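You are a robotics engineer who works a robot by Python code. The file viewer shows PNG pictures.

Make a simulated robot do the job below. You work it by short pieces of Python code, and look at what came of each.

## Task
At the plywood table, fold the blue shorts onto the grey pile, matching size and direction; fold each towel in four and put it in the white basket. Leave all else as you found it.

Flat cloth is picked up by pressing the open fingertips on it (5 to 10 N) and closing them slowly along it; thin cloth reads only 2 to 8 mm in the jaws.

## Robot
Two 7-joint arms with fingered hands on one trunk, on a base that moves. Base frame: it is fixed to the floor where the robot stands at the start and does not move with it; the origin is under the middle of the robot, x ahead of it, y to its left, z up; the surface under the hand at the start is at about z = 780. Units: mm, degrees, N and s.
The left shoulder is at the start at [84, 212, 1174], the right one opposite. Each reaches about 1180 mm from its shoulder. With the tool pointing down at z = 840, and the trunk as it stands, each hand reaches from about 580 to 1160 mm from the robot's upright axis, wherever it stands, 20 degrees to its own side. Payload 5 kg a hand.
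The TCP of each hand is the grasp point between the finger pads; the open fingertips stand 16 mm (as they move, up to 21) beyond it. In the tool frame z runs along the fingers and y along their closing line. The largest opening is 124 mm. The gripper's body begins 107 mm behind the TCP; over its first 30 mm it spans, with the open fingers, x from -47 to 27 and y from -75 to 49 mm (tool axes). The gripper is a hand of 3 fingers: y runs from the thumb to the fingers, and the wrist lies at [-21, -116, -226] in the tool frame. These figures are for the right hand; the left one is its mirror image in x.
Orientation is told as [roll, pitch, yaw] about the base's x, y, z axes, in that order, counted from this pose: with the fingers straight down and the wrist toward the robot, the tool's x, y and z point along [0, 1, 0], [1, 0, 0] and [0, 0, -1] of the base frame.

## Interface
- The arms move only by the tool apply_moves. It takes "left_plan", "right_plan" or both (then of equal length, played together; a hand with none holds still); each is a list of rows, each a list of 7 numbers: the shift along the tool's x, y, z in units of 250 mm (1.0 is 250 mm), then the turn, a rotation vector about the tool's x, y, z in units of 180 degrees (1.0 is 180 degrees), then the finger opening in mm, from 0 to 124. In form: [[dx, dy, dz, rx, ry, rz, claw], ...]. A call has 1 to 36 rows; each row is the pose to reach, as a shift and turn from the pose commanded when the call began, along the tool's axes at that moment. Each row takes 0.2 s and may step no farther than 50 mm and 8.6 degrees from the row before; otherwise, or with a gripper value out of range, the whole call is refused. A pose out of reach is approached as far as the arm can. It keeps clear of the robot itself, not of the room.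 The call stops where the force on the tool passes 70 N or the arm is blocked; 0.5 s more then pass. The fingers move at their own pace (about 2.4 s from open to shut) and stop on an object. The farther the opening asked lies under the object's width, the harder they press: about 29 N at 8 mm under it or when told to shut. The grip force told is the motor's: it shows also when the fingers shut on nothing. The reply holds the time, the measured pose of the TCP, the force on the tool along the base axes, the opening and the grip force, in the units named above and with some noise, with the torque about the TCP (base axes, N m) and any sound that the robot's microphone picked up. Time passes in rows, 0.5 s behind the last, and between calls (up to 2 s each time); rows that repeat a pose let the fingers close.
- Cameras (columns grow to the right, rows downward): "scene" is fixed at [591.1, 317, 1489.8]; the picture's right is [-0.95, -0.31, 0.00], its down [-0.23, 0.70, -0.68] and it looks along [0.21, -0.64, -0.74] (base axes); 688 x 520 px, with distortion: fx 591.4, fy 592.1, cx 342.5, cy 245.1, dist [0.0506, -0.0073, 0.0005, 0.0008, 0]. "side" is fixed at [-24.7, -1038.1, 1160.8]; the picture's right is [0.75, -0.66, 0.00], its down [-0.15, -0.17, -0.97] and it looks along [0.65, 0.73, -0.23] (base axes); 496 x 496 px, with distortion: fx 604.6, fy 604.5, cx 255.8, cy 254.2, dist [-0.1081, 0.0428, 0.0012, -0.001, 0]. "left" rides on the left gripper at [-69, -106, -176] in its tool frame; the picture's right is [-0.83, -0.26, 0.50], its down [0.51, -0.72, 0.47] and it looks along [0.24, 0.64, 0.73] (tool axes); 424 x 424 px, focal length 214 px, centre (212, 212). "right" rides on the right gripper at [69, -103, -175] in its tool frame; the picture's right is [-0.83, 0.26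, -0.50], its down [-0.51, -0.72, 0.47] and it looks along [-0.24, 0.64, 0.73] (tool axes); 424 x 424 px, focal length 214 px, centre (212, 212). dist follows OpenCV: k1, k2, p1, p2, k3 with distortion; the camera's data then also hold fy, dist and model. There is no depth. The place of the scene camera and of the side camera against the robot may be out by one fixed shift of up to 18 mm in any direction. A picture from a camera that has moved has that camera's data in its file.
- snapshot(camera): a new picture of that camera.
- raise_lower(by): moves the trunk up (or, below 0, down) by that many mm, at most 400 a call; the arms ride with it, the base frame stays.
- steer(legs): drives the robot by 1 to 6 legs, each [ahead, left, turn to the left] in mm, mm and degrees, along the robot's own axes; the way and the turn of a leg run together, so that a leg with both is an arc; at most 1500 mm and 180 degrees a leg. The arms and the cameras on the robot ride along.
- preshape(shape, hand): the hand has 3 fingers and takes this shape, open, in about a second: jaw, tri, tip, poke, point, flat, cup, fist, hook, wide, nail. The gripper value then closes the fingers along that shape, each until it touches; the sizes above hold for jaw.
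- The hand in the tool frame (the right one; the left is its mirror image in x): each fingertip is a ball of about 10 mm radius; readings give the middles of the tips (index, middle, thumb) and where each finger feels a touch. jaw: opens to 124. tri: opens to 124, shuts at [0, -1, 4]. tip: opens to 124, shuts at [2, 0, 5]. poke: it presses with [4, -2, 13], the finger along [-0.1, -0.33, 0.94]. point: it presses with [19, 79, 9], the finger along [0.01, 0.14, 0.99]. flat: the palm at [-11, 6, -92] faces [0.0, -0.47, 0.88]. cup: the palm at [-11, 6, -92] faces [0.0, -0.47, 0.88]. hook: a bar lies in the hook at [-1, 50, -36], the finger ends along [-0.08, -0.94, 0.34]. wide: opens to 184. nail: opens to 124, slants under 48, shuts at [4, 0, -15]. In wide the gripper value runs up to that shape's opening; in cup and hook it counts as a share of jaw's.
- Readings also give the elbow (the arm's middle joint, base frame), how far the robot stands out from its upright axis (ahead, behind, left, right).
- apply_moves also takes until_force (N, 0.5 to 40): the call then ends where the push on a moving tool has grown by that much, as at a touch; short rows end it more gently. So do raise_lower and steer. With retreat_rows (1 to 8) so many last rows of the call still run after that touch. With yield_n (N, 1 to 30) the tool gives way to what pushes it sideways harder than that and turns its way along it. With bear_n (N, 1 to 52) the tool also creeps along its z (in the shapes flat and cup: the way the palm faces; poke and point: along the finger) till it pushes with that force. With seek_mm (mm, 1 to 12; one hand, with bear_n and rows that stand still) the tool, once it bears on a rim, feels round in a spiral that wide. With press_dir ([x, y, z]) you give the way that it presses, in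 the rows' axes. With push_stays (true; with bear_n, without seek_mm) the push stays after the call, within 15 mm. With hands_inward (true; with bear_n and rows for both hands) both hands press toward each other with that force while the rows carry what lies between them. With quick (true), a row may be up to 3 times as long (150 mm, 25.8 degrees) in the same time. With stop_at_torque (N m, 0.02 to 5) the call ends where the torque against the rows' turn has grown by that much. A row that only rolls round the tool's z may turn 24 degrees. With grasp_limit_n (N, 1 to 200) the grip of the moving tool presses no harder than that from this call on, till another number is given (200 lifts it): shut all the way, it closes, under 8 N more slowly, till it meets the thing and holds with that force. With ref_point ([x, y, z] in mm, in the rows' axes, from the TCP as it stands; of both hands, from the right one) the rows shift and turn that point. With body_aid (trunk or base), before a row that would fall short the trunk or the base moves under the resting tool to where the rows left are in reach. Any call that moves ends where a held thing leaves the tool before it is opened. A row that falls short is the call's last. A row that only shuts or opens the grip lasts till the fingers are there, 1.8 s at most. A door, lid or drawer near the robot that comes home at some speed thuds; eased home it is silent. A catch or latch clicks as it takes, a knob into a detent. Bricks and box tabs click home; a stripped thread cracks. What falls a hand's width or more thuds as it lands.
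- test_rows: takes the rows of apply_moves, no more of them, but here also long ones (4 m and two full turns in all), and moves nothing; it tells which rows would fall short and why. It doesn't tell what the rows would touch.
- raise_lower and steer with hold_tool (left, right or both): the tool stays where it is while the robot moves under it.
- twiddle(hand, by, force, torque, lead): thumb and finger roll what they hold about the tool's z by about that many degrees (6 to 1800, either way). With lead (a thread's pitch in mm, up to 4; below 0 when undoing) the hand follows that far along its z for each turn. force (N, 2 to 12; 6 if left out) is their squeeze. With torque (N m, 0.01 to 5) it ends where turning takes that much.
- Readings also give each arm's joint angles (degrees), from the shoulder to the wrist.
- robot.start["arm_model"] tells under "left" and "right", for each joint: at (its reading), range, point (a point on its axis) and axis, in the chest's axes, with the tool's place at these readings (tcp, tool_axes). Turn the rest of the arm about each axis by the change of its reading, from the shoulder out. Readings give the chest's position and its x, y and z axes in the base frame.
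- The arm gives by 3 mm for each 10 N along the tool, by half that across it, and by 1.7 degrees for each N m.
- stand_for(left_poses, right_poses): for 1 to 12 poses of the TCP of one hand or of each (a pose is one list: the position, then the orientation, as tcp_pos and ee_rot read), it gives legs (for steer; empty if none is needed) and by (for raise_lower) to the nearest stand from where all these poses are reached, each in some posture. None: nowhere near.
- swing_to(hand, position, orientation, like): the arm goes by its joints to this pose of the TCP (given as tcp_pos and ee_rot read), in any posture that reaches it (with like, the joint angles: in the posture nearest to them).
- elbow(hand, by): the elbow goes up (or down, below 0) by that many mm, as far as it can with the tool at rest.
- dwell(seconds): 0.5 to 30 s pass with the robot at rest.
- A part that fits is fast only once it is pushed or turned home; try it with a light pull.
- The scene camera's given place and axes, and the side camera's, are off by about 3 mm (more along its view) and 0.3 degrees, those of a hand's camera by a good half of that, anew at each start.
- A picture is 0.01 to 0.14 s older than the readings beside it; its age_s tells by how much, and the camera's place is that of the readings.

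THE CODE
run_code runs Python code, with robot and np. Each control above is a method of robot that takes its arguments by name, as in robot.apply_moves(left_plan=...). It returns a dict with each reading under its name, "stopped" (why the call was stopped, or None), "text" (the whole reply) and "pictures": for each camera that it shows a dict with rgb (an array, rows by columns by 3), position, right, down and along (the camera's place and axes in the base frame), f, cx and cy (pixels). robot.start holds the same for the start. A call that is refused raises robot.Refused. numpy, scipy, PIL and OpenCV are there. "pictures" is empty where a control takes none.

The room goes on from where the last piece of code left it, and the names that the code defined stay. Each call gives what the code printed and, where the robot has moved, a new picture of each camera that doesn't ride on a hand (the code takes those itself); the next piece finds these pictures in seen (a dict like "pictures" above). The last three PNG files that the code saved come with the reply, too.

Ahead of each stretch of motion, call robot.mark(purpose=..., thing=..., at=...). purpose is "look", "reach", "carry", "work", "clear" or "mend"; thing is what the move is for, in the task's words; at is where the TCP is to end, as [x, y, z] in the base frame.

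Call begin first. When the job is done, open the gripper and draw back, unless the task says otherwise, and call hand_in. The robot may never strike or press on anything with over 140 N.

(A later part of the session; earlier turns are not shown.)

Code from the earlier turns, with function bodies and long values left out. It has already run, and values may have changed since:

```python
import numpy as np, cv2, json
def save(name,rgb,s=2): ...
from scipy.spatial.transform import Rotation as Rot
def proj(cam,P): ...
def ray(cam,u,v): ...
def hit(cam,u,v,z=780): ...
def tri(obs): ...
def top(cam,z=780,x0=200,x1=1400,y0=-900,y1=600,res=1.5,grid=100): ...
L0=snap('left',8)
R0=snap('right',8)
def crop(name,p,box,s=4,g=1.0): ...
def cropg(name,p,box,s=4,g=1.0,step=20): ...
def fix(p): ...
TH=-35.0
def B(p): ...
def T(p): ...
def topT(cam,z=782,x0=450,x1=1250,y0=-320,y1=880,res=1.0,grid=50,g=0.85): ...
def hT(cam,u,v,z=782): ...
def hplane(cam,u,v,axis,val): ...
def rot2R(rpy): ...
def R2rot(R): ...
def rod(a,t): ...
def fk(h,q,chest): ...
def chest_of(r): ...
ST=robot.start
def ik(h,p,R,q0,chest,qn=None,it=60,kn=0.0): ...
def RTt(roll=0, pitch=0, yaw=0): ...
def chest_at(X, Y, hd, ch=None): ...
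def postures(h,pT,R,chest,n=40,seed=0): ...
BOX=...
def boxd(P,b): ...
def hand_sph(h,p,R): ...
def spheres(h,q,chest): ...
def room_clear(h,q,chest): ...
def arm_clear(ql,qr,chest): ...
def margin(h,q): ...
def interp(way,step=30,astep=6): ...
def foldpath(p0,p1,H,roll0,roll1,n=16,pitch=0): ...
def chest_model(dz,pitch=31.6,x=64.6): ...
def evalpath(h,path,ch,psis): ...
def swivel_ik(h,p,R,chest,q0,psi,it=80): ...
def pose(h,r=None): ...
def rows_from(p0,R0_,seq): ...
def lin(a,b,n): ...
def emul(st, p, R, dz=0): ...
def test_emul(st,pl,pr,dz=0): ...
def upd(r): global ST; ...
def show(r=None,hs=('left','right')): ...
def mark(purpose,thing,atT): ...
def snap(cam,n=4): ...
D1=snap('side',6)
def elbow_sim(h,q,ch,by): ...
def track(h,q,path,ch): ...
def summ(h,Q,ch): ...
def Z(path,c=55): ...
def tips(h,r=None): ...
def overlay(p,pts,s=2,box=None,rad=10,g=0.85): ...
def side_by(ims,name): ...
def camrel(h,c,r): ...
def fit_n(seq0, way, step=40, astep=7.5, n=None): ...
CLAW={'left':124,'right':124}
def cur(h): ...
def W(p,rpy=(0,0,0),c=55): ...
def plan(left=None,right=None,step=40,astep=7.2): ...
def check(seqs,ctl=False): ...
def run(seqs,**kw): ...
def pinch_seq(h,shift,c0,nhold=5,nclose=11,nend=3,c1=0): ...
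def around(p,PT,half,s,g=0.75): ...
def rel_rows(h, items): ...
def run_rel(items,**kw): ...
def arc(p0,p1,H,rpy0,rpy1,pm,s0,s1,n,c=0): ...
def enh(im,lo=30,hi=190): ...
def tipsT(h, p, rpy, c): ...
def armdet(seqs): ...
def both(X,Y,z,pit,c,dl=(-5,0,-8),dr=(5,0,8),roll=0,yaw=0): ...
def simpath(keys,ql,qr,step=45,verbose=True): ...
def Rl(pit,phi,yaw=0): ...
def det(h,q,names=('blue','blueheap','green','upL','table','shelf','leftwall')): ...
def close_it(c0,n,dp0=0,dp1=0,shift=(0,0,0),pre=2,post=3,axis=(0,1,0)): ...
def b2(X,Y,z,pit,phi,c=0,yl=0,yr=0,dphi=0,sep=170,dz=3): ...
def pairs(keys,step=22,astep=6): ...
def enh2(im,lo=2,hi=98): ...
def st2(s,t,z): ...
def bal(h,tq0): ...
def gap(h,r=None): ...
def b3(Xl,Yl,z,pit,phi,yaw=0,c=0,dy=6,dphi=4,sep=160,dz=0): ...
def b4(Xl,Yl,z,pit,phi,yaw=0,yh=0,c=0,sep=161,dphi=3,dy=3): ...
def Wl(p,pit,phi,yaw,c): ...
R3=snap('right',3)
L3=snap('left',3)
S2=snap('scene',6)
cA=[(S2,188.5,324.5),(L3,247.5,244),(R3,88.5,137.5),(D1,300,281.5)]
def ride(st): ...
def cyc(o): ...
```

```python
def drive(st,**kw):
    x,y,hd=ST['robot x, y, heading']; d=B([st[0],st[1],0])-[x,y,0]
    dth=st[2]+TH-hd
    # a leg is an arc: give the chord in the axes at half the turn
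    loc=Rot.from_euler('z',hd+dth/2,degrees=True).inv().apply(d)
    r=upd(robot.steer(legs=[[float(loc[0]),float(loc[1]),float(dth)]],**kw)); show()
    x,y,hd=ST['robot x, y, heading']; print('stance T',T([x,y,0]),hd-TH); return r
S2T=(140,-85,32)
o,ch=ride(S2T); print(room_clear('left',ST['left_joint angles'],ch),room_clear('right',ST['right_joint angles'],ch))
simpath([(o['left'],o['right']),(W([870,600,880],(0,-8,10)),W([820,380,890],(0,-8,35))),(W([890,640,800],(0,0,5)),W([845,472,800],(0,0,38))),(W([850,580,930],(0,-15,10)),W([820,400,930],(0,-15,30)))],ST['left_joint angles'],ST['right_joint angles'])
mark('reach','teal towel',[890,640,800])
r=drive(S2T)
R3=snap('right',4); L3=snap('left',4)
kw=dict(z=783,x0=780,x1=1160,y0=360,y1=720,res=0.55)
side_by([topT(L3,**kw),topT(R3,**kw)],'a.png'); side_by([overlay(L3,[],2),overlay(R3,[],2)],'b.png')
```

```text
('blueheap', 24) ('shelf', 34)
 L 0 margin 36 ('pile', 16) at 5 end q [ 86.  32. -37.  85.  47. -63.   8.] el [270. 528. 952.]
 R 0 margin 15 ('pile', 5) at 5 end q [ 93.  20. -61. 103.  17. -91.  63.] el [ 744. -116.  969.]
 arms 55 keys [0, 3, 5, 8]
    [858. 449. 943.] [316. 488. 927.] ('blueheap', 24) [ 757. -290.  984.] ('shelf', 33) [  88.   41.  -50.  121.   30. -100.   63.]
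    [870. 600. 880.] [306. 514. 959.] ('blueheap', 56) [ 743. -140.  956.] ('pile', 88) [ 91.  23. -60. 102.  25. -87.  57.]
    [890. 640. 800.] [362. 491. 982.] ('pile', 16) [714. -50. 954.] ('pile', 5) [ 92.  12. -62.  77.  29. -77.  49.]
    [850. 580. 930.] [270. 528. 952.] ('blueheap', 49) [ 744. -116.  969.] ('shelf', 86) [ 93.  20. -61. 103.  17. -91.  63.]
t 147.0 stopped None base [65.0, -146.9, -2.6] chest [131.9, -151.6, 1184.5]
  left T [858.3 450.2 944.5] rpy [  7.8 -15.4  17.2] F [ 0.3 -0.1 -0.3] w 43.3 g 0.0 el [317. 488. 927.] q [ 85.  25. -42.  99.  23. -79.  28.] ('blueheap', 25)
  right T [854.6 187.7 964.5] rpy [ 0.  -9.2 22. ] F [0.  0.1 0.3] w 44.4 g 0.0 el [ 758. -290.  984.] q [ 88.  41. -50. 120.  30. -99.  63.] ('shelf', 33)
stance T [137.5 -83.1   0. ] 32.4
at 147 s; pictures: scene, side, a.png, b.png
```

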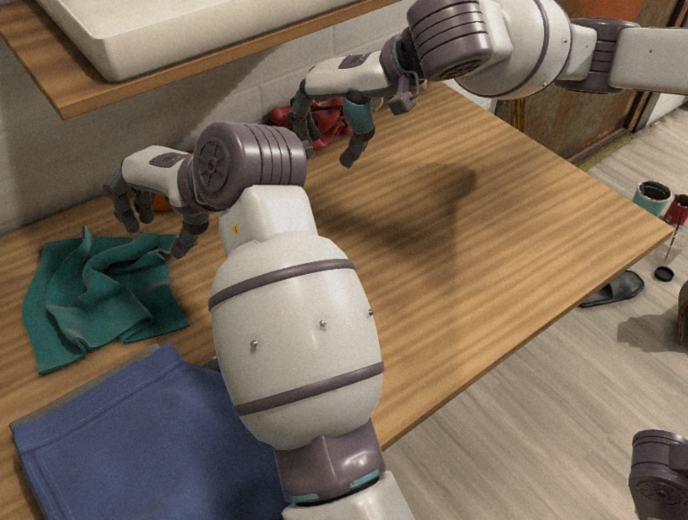

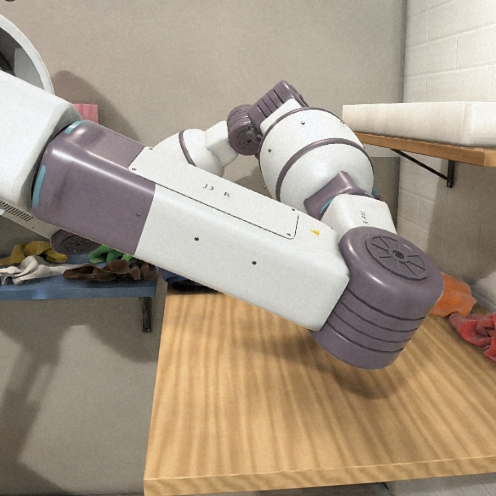

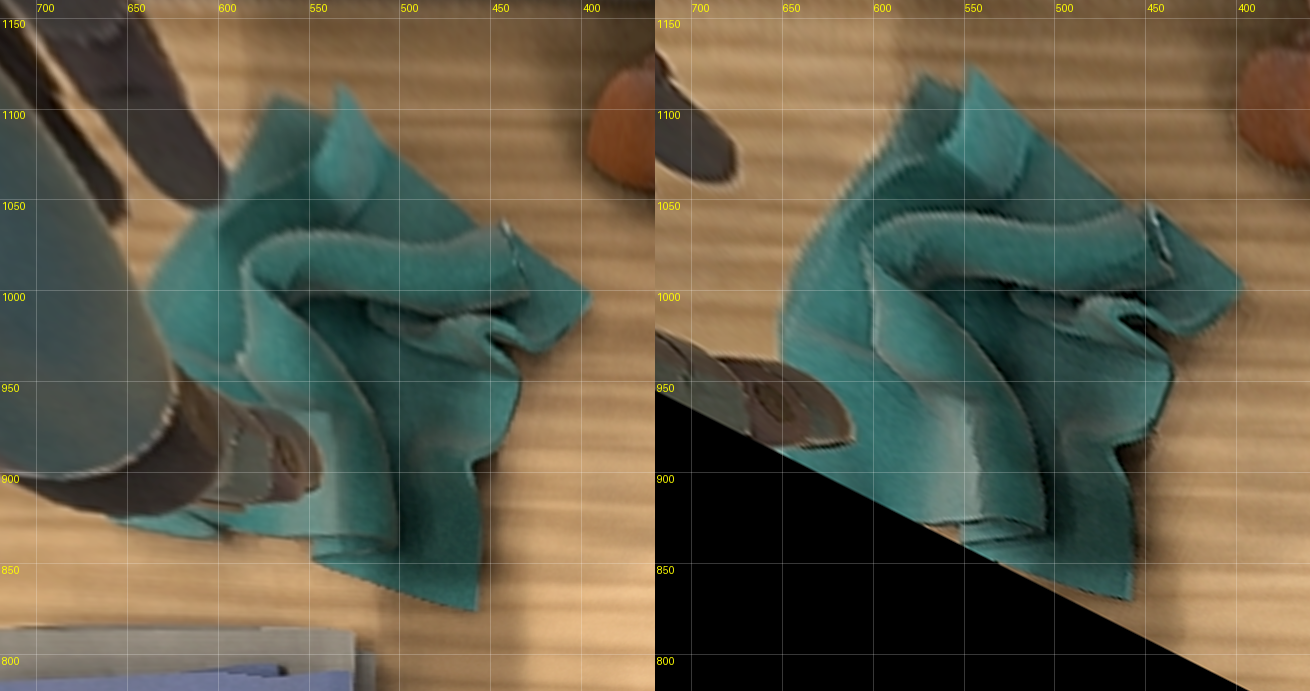

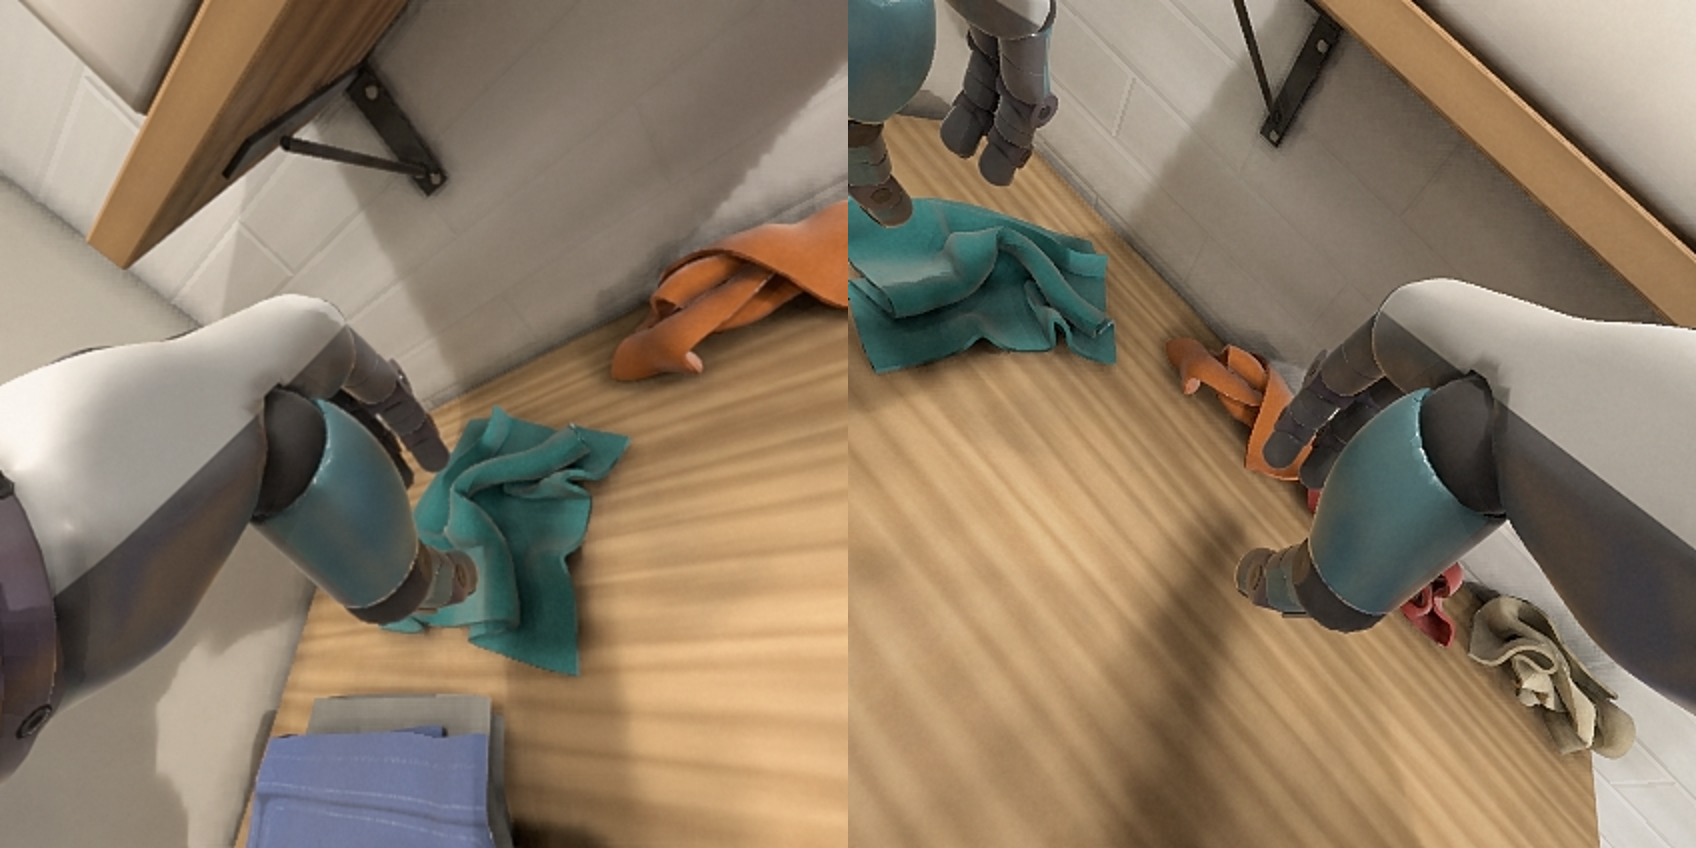

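```python
ch=chest_of(ST)
keys=[(W([880,590,900],(2,-8,5),45),W([835,370,900],(0,-6,25),45)),(W([893,636,845],(0,-1,-4),45),W([850,455,845],(0,-1,25),45)),(W([895,637,815],(0,0,-5),45),W([852,464,815],(0,0,25),45))]
sq=pairs(keys,30); check(sq)
r=run(sq); tq0={h:T(r[h+'_wrist_torque']) for h in ('left','right')}
R3=snap('right',3); L3=snap('left',3)
def drop(h,z=792): 
    t=tips(h).copy(); t[:,2]=z; return t
side_by([overlay(L3,drop('left'),3,(120,150,320,350)),overlay(R3,drop('right'),3,(110,150,310,350))],'a.png')
side_by([topT(L3,z=783,x0=820,x1=980,y0=570,y1=700,res=0.3),topT(R3,z=783,x0=780,x1=940,y0=400,y1=560,res=0.3)],'b.png'); print(T(tips('left')),T(tips('right')))
```

```text
left 13 err 0 margin 39 ('blueheap', 29) at 0 end q [ 96.  20. -40.  46.  61. -65. -29.] el [ 379.  487. 1001.]
right 13 err 0 margin 16 ('pile', 20) at 12 end q [ 93.  10. -61.  77.  24. -85.  60.] el [710. -37. 958.]
arms 46
t 150.8 stopped None base [65.2, -146.8, -2.6] chest [132.6, -151.4, 1185.1]
  left T [894.7 638.9 814.4] rpy [ 0.1 -0.2 -5.1] F [-0.3 -0.7 -0.4] w 43.3 g 0.0 el [380. 486. 999.] q [ 96.  20. -38.  46.  60. -66. -29.] ('pile', 31)
  right T [852.  466.3 814. ] rpy [ 0.   0.  24.9] F [-0.  -0.3  0.3] w 44.4 g 0.1 el [708. -34. 956.] q [ 92.  10. -61.  77.  23. -85.  60.] ('pile', 19)
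  extra {"left joints allow a turn about the tool's z of": [20.0, -40.0], "right joints allow a turn about the tool's z of": [60.0, -120.0]}
[[927.5 627.5 809.3]
 [928.1 651.7 809.5]
 [861.5 643.2 809.6]] [[877.3 487.8 808.9]
 [887.4 465.3 809.4]
 [822.3 451.8 810.7]]
at 151 s; pictures: scene, side, a.png, b.png
```

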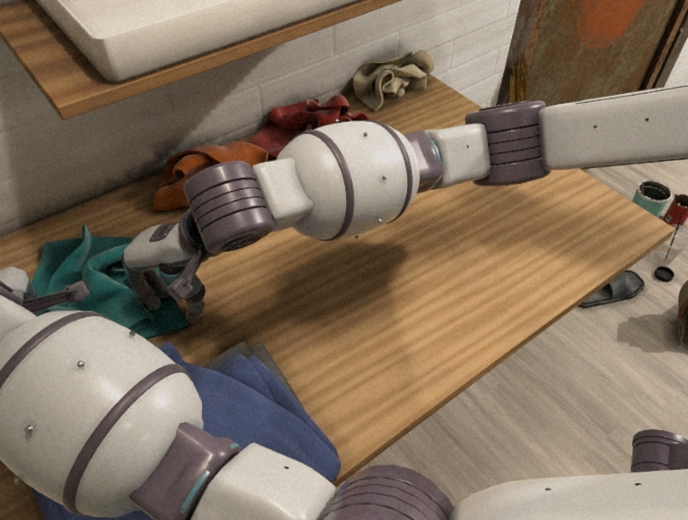

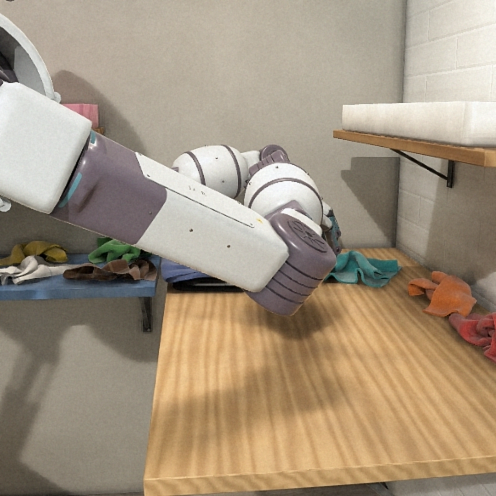

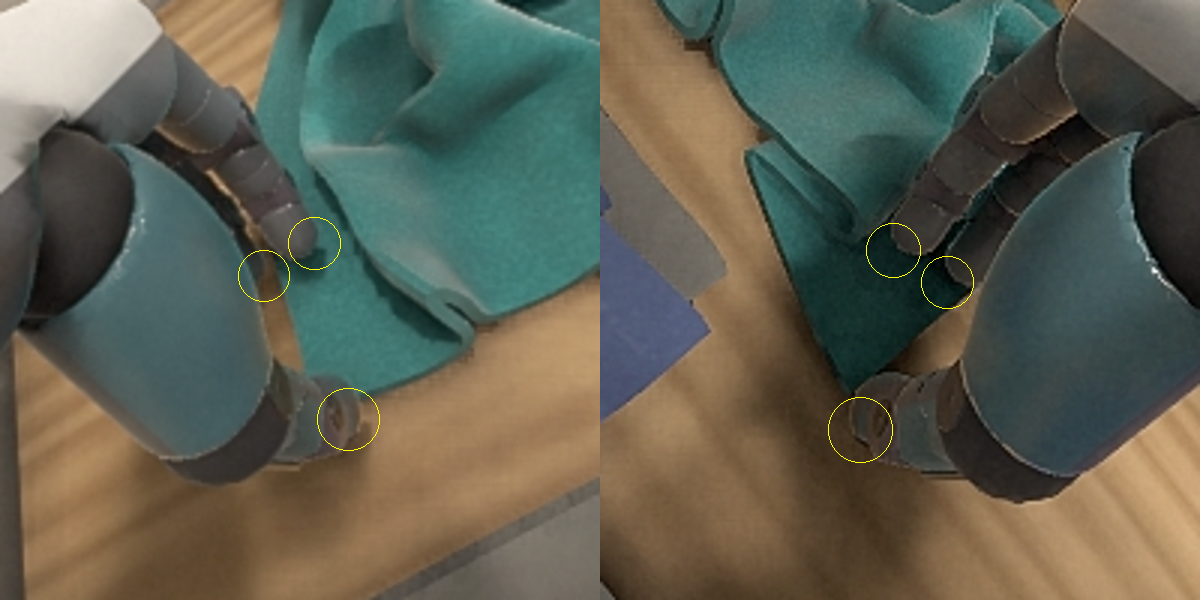

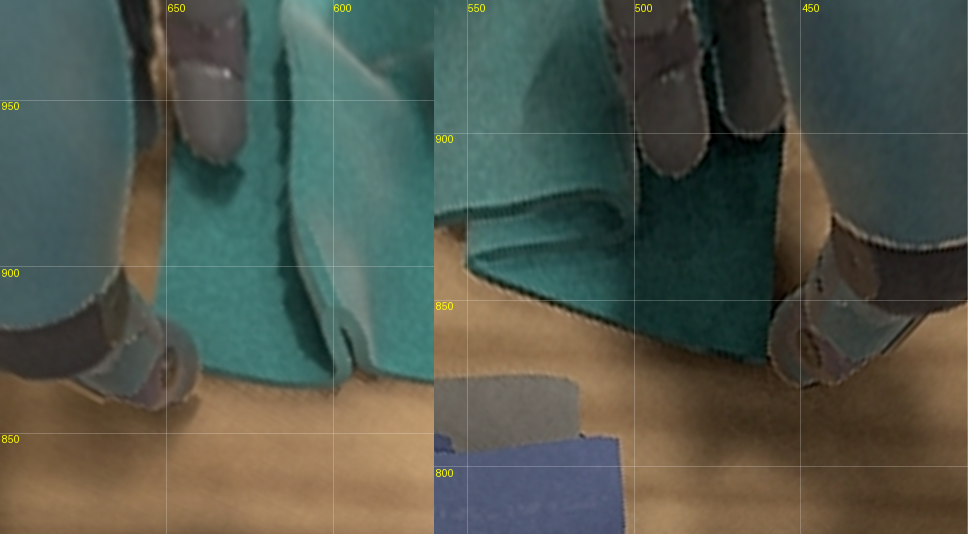

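```python
r=run({'left':lin(cur('left'),W([893,633,803],(0,-2.2,-5),45),2),'right':lin(cur('right'),W([852,466,804],(0,-2.8,25),45),2)})
tq0={h:T(r[h+'_wrist_torque']) for h in ('left','right')}
r=run_rel({h:[([0,0,0],[0,0,0],45)]*6 for h in ('left','right')},bear_n=8)
for h in tq0: bal(h,tq0[h]); print(T(tips(h)))
```

```text
t 151.5 stopped None base [65.2, -146.8, -2.6] chest [132.6, -151.4, 1185.1]
  left T [893.  632.5 802.2] rpy [-0.2 -2.  -5.2] F [ 0.2 -1.  -0.5] w 43.3 g 0.2 el [369. 486. 983.] q [ 93.  21. -38.  48.  61. -64. -29.] ('pile', 17)
  right T [852.4 466.  804.6] rpy [ 0.1 -2.6 24.9] F [-0.1  0.4  0.9] w 44.4 g 0.1 el [706. -41. 947.] q [ 91.  10. -62.  78.  20. -84.  62.] ('pile', 7)
  extra {"left joints allow a turn about the tool's z of": [20.0, -40.0], "right joints allow a turn about the tool's z of": [70.0, -130.0]}
t 153.1 stopped None base [65.2, -146.9, -2.6] chest [130.9, -151.9, 1185.0]
  left T [893.1 632.4 794.7] rpy [-0.2 -1.9 -5.2] F [ 0.1 -0.3  7.9] w 47.0 g 0.0 el [372. 484. 982.] q [ 93.  20. -38.  47.  61. -63. -30.] ('pile', 12)
  right T [851.9 465.9 798.3] rpy [ 0.2 -2.5 24.9] F [1.  0.5 7.3] w 43.7 g 0.0 el [705. -41. 944.] q [ 91.  10. -62.  78.  20. -83.  62.] ('pile', 0)
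  extra {'left_mean force': [-0.17, -0.33, 4.02], 'left_touch': [None, None, [-3.9, -37.3, 16.4]], 'right_mean force': [0.8, 0.2, 4.41], 'right_touch': [None, None, [4.9, -36.9, 16.0]], "left joints allow a turn about the tool's z of": [20.0, -40.0], "right joints allow a turn about the tool's z of": [70.0, -130.0]}
   tq [12.6 18.6  6. ] tips [[-8.2, 31.4, 4.8], [15.6, 31.7, 3.8], [0.8, -33.1, 2.7]]
   tq [-10.7  20.6   0. ] tips [[8.8, 32.0, 5.1], [-15.8, 31.7, 4.6], [0.8, -32.7, 4.3]]
left centre of pressure along closing line, mm (neg=thumb): -24.5 F 7.9
[[923.7 621.4 791. ]
 [926.2 645.1 791.9]
 [860.3 636.2 790.9]]
right centre of pressure along closing line, mm (neg=thumb): -19.9 F 7.3
[[877.3 487.4 794.6]
 [887.4 465.  795. ]
 [822.  452.9 792.6]]
at 153 s; pictures: scene, side
```

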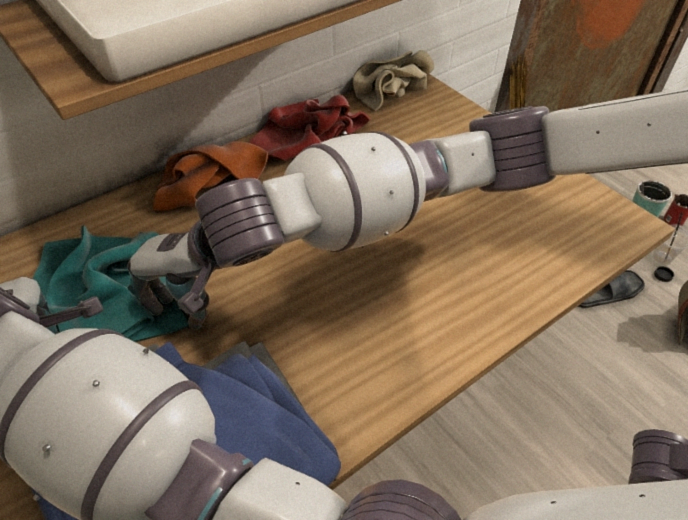

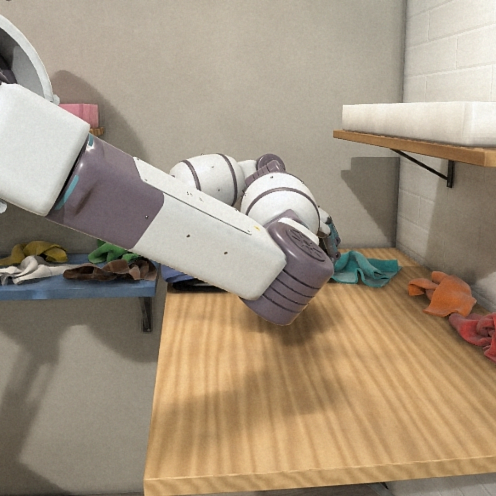

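```python
def axes(h):
    R=pose(h)[1]; x=T(R[:,0]); y=T(R[:,1]); x[2]=0; y[2]=0; return x/np.linalg.norm(x),y/np.linalg.norm(y)
mark('work','teal towel',[872,634,795])
r=run_rel({h:close_it(45,10,0.7,0.7,shift=-21*axes(h)[1],axis=axes(h)[0]) for h in ('left','right')},bear_n=8); print(gap('left'),gap('right'))
R3=snap('right',3); L3=snap('left',3)
side_by([overlay(L3,[],4,(140,170,310,340)),overlay(R3,[],4,(120,170,290,340))],'a.png')
```

```text
t 156.7 stopped None base [65.1, -146.9, -2.6] chest [130.5, -152.2, 1184.9]
  left T [873.  632.3 793.7] rpy [-0.1 -1.8 -5.1] F [-0.1 -3.2  8. ] w 6.3 g 28.8 el [349. 492. 968.] q [ 91.  23. -37.  52.  60. -64. -28.] ('pile', -2)
  right T [833.3 456.5 797. ] rpy [ 0.2 -2.4 24.9] F [0.9 2.  8.5] w 4.1 g 29.0 el [703. -50. 935.] q [ 89.  11. -62.  81.  19. -85.  63.] ('pile', -1)
  extra {'left_mean force': [1.17, -2.08, 8.49], 'right_mean force': [1.56, 0.12, 8.71], "left joints allow a turn about the tool's z of": [30.0, -50.0], "right joints allow a turn about the tool's z of": [60.0, -140.0]}
   tq [  2.5 -14.1   4. ] tips [[-6.3, 12.8, 5.2], [16.5, 7.4, 2.7], [0.3, -5.4, 0.4]]
   tq [6.6 1.  0. ] tips [[8.2, 9.9, 3.9], [-15.0, 6.9, 2.6], [-0.1, -0.6, -0.5]]
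[18.2 12.8] [10.5  7.5]
at 157 s; pictures: scene, side, a.png
```

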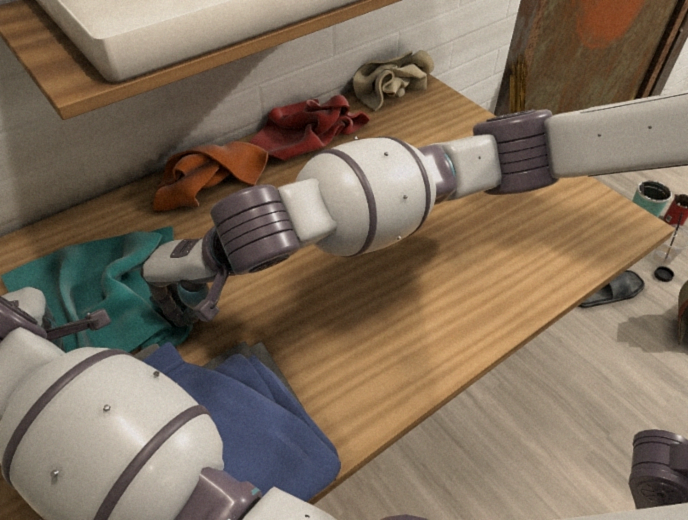

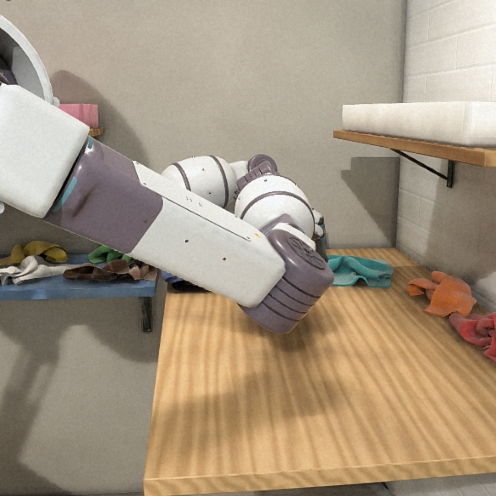

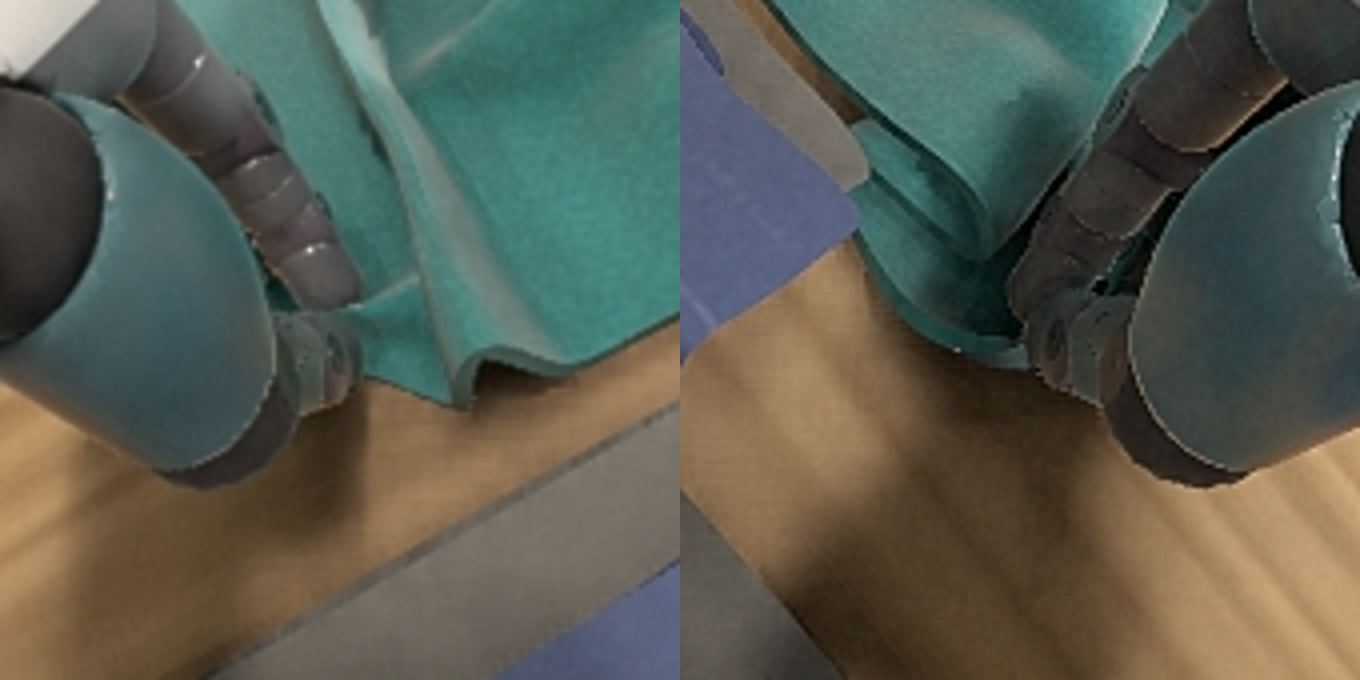

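```python
S2=snap('scene',8); L3=snap('left',6); R3=snap('right',6)
pt=[833,456,795]
side_by([around(S2,pt,40,7,0.55),around(L3,pt,40,7,0.6),around(R3,pt,40,7,0.5)],'a.png')
side_by([overlay(L3,[],2),overlay(R3,[],2)],'b.png')
```

```text
at 157 s; pictures: a.png, b.png
```

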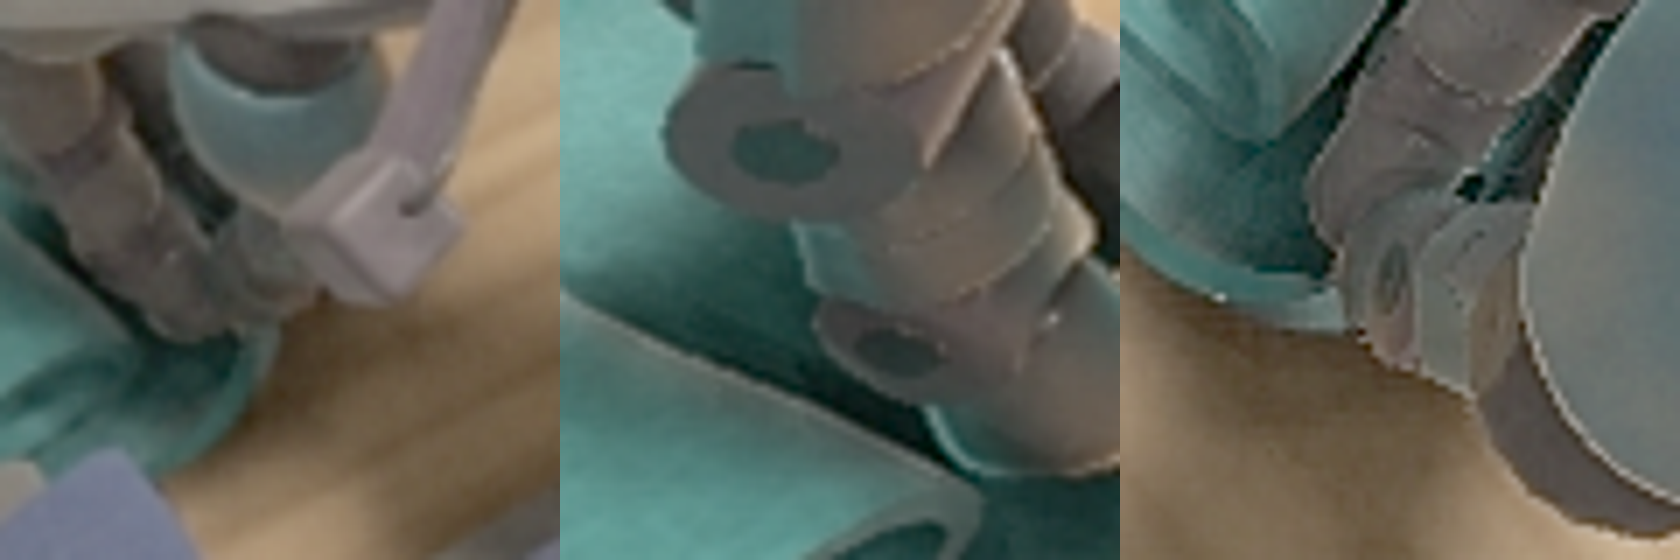

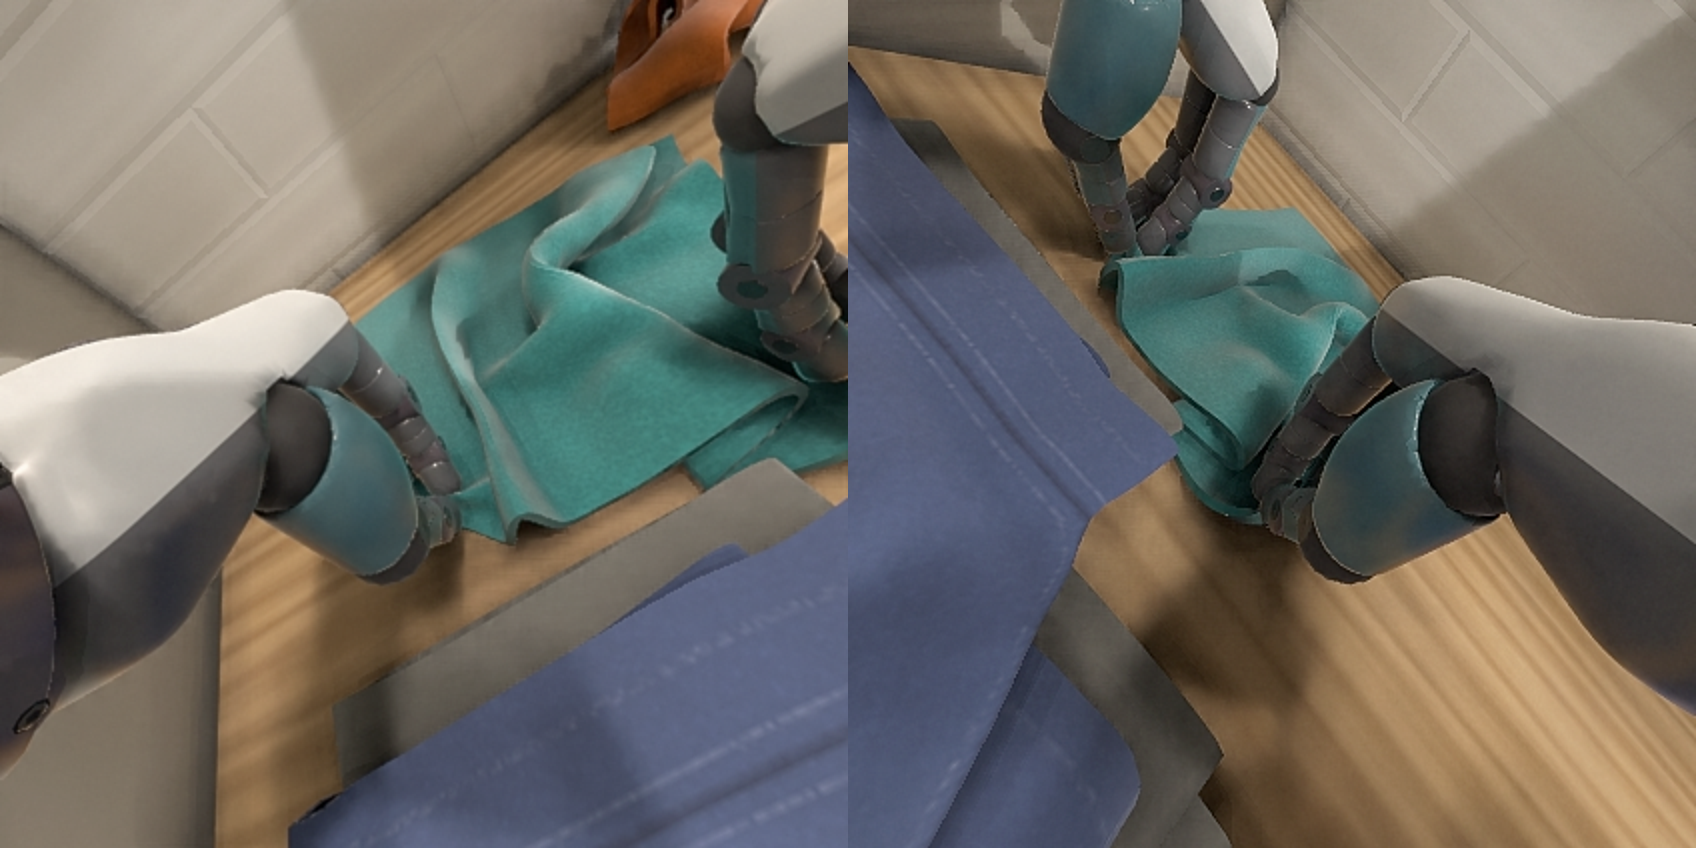

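```python
mark('carry','teal towel',[740,245,1060])
r=run({'left':lin(cur('left'),W([873,630,832],(0,-4,-3),0),4),'right':lin(cur('right'),W([833,450,835],(0,-4,25),0),4)}); print(gap('left'),gap('right'))
S2=snap('scene',6); L3=snap('left',4); R3=snap('right',4)
side_by([overlay(L3,[],2),overlay(R3,[],2)],'b.png')
topT(R3,z=783,x0=760,x1=940,y0=390,y1=570,res=0.3,g=0.6).save('a.png')
```

```text
t 157.9 stopped None base [65.2, -146.8, -2.6] chest [132.2, -151.7, 1185.1]
  left T [873.2 631.8 825.6] rpy [ 0.1 -3.4 -2.8] F [-0.1 -0.9 -0.8] w 3.3 g 28.7 el [338. 500. 969.] q [ 90.  24. -36.  58.  59. -65. -22.] ('pile', 28)
  right T [833.6 450.5 829.1] rpy [-0.2 -3.7 24.9] F [-0.4  0.4  0. ] w 2.2 g 29.0 el [710. -53. 943.] q [ 90.  12. -61.  85.  19. -88.  62.] ('pile', 30)
  extra {"left joints allow a turn about the tool's z of": [40.0, -50.0], "right joints allow a turn about the tool's z of": [50.0, -150.0]}
[19.1 13.7] [8.6 5.3]
at 158 s; pictures: scene, side, b.png, a.png
```

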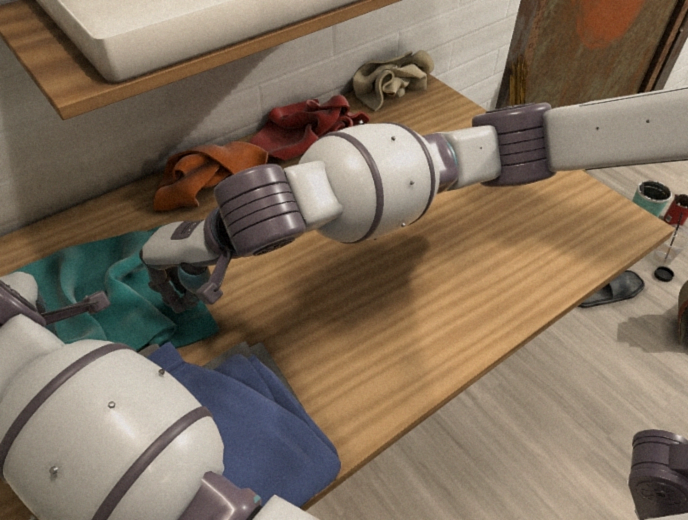

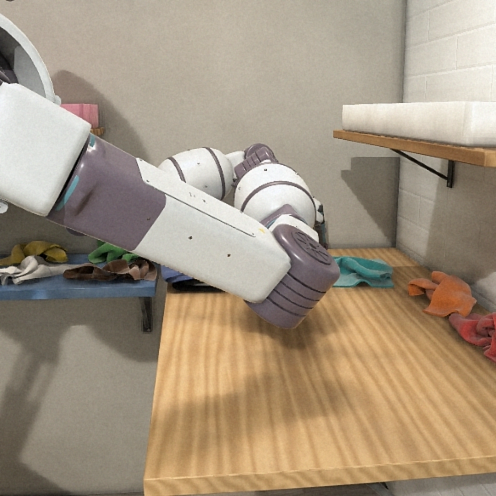

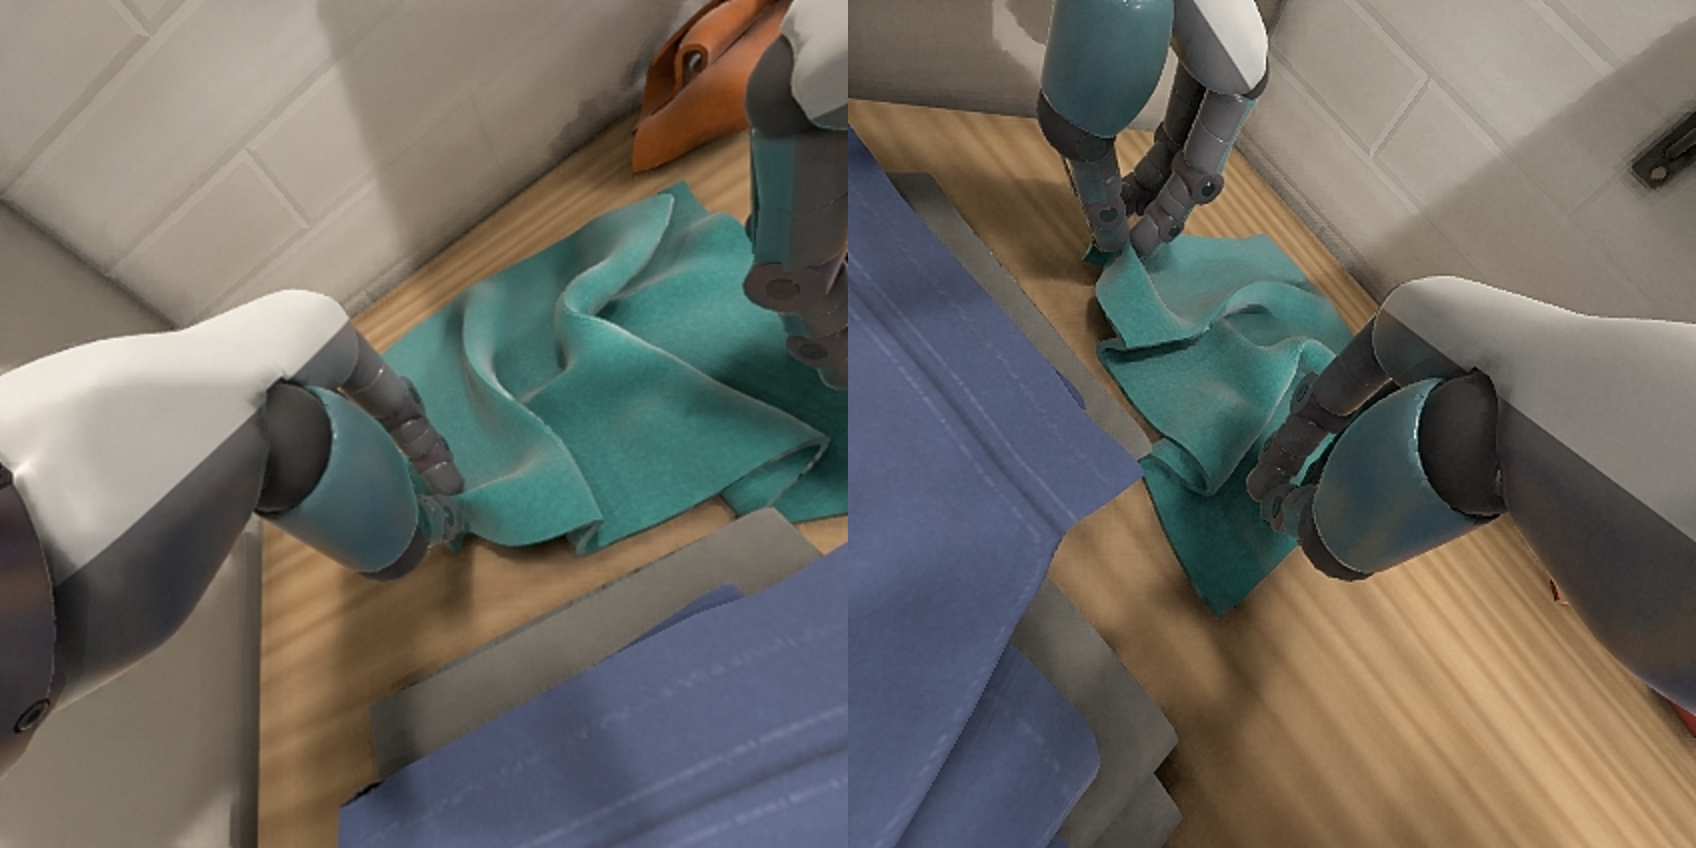

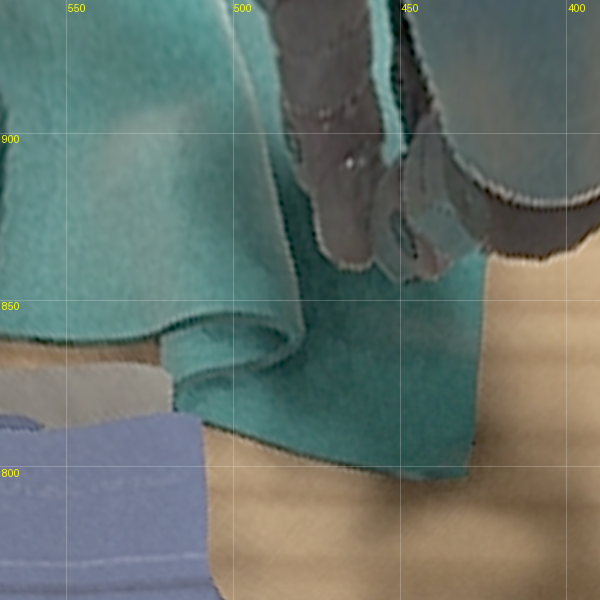

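```python
mark('mend','teal towel',[840,449,797])
s=fit_n(cur('right'),[W([838,449,828],(0,-2,18),30),W([840,449,815],(0,-1.5,15),46),W([840,449,805],(0,-1.5,15),46)],step=12)
r=run({'right':s}); tq=T(r['right_wrist_torque'])
r=run_rel({'right':[([0,0,0],[0,0,0],46)]*5},bear_n=8); bal('right',tq); print(T(tips('right')))
R3=snap('right',3); overlay(R3,[],4,(120,170,290,340)).save('a.png')
```

```text
t 159.8 stopped None base [65.2, -146.9, -2.6] chest [132.7, -151.7, 1184.1]
  right T [839.6 449.  805.2] rpy [ 0.  -1.5 15.2] F [0.2 0.5 0.2] w 41.4 g 0.1 el [699. -36. 937.] q [ 90.   9. -60.  80.  17. -92.  69.] ('pile', 9)
  extra {"right joints allow a turn about the tool's z of": [50.0, -150.0]}
t 161.0 stopped None base [65.2, -146.9, -2.6] chest [132.0, -151.8, 1184.1]
  right T [839.7 449.  798.9] rpy [ 0.1 -1.4 15.3] F [ 0.2 -0.6  7.3] w 46.6 g 0.1 el [697. -37. 934.] q [ 89.   9. -60.  80.  17. -92.  69.] ('pile', 2)
  extra {'left_mean force': [-0.4, -0.8, -0.64], 'right_mean force': [0.04, 0.0, 3.77], "right joints allow a turn about the tool's z of": [50.0, -150.0]}
   tq [-9.3 20.3  2. ] tips [[9.0, 31.6, 5.5], [-14.8, 33.8, 4.5], [-0.5, -33.4, 1.9]]
right centre of pressure along closing line, mm (neg=thumb): -22.2 F 7.3
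[[867.9 466.1 794.2]
 [876.3 443.7 795.2]
 [807.7 439.8 796.2]]
at 161 s; pictures: scene, side, a.png
```

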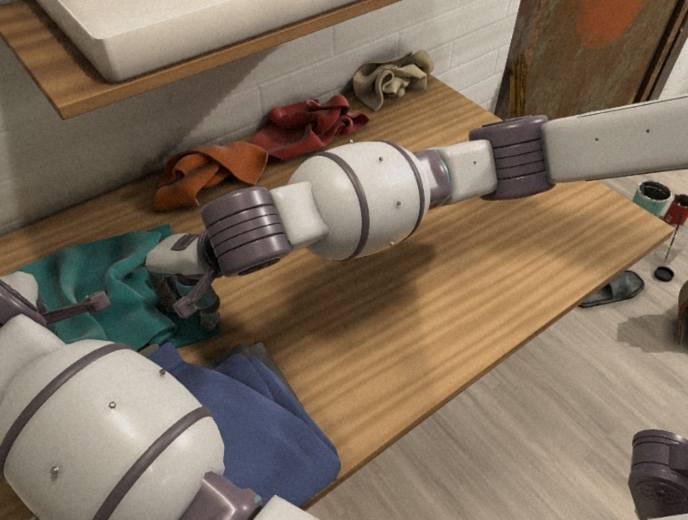

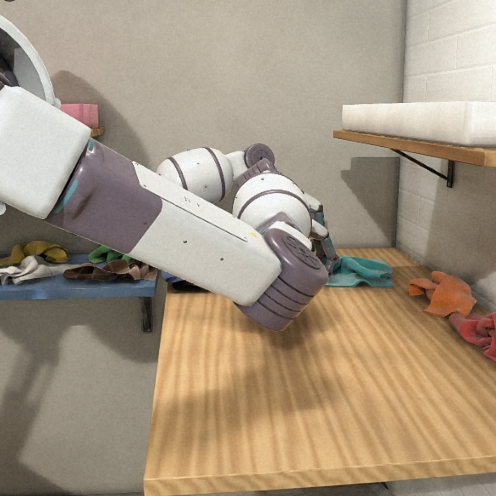

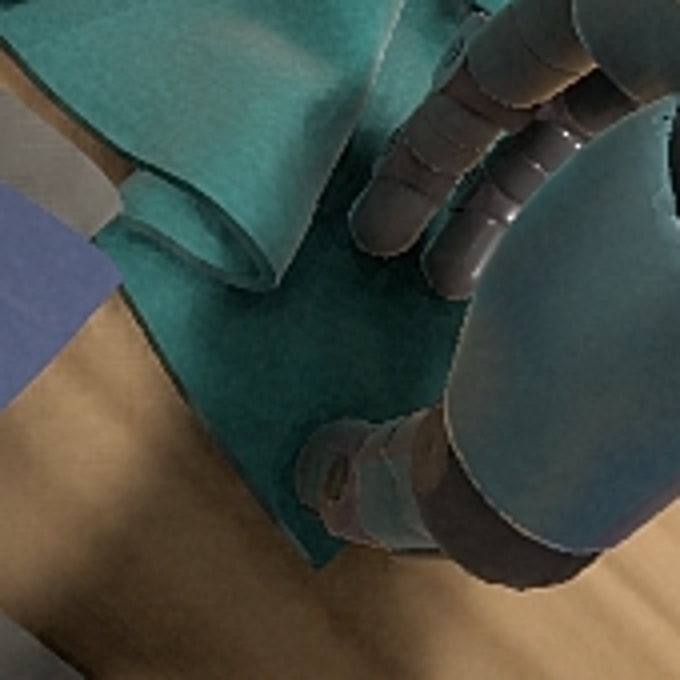

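```python
r=run_rel({'right':close_it(46,10,0.2,-0.5,shift=10*axes('right')[1],axis=axes('right')[0])},bear_n=8); print(gap('right'))
R3=snap('right',3); overlay(R3,[],4,(120,170,290,340)).save('a.png')
ch=chest_of(ST)
keys=[(W([868,620,900],(6,-12,4),0),W([845,410,880],(0,-10,20),0)),(W([855,540,990],(15,-22,12),0),W([835,270,985],(0,-20,20),0)),(W([845,420,1040],(12,-24,12),0),W([835,110,1040],(0,-24,18),0))]
sq=pairs(keys,26); check(sq)
```

```text
t 164.5 stopped None base [65.2, -146.8, -2.6] chest [131.8, -151.6, 1184.1]
  right T [848.8 452.7 797.1] rpy [ 0.  -2.2 15.3] F [-0.5  0.9  8.6] w 3.3 g 29.1 el [696. -33. 936.] q [ 90.   9. -60.  78.  16. -90.  69.] ('pile', 0)
  extra {'left_mean force': [-0.43, -0.85, -0.61], 'right_mean force': [-0.49, 1.85, 8.43], "right joints allow a turn about the tool's z of": [50.0, -140.0]}
   tq [-1.9 -2.5 -4. ] tips [[10.5, 7.5, 3.8], [-15.1, 7.8, 3.5], [0.5, -2.3, -0.5]]
[ 9.8 10.1]
left 18 err 0 margin 34 ('shelf', 17) at 16 end q [ 86.  24. -39. 108.  19. -81.  25.] el [327. 486. 935.]
right 18 err 0 margin 8 ('pile', 19) at 0 end q [  87.   49.  -47.  136.   21. -103.   67.] el [ 749. -359. 1006.]
arms 31
at 165 s; pictures: scene, side, a.png
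```

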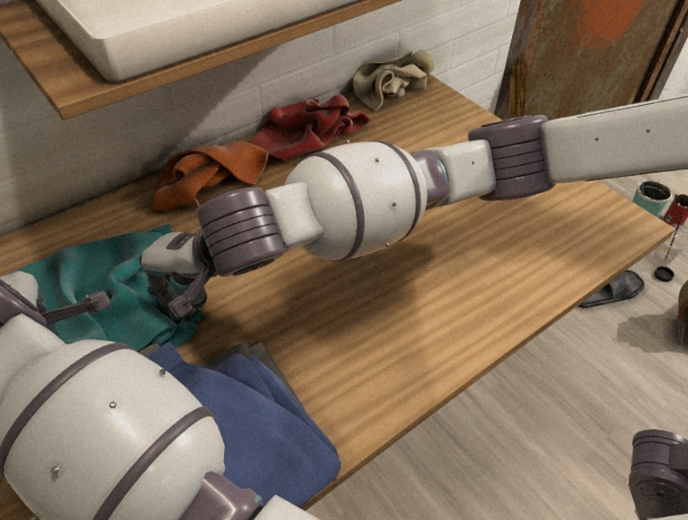

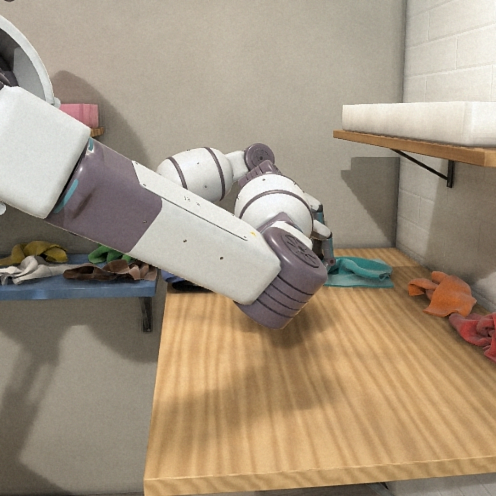

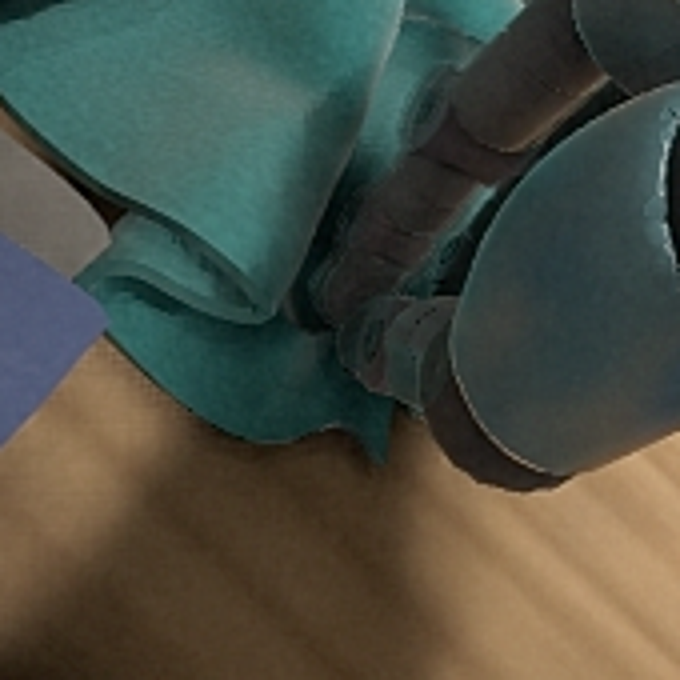

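```python
r=run({'right':lin(cur('right'),W([848,450,828],(0,-2,15),0),3)}); print(gap('right'))
R3=snap('right',4); side_by([overlay(R3,[],4,(100,150,300,350),g=0.6),topT(R3,z=783,x0=760,x1=940,y0=380,y1=560,res=0.25,g=0.6)],'a.png')
```

```text
t 165.9 stopped None base [65.2, -146.8, -2.6] chest [132.8, -151.5, 1184.1]
  right T [848.9 449.3 822.8] rpy [-0.2 -2.1 15.3] F [ 0.2  0.3 -0.4] w 0.0 g 29.2 el [701. -34. 944.] q [ 91.   9. -59.  80.  17. -93.  68.] ('pile', 27)
  extra {"right joints allow a turn about the tool's z of": [60.0, -150.0]}
[7.4 3.5]
at 166 s; pictures: scene, side, a.png
```

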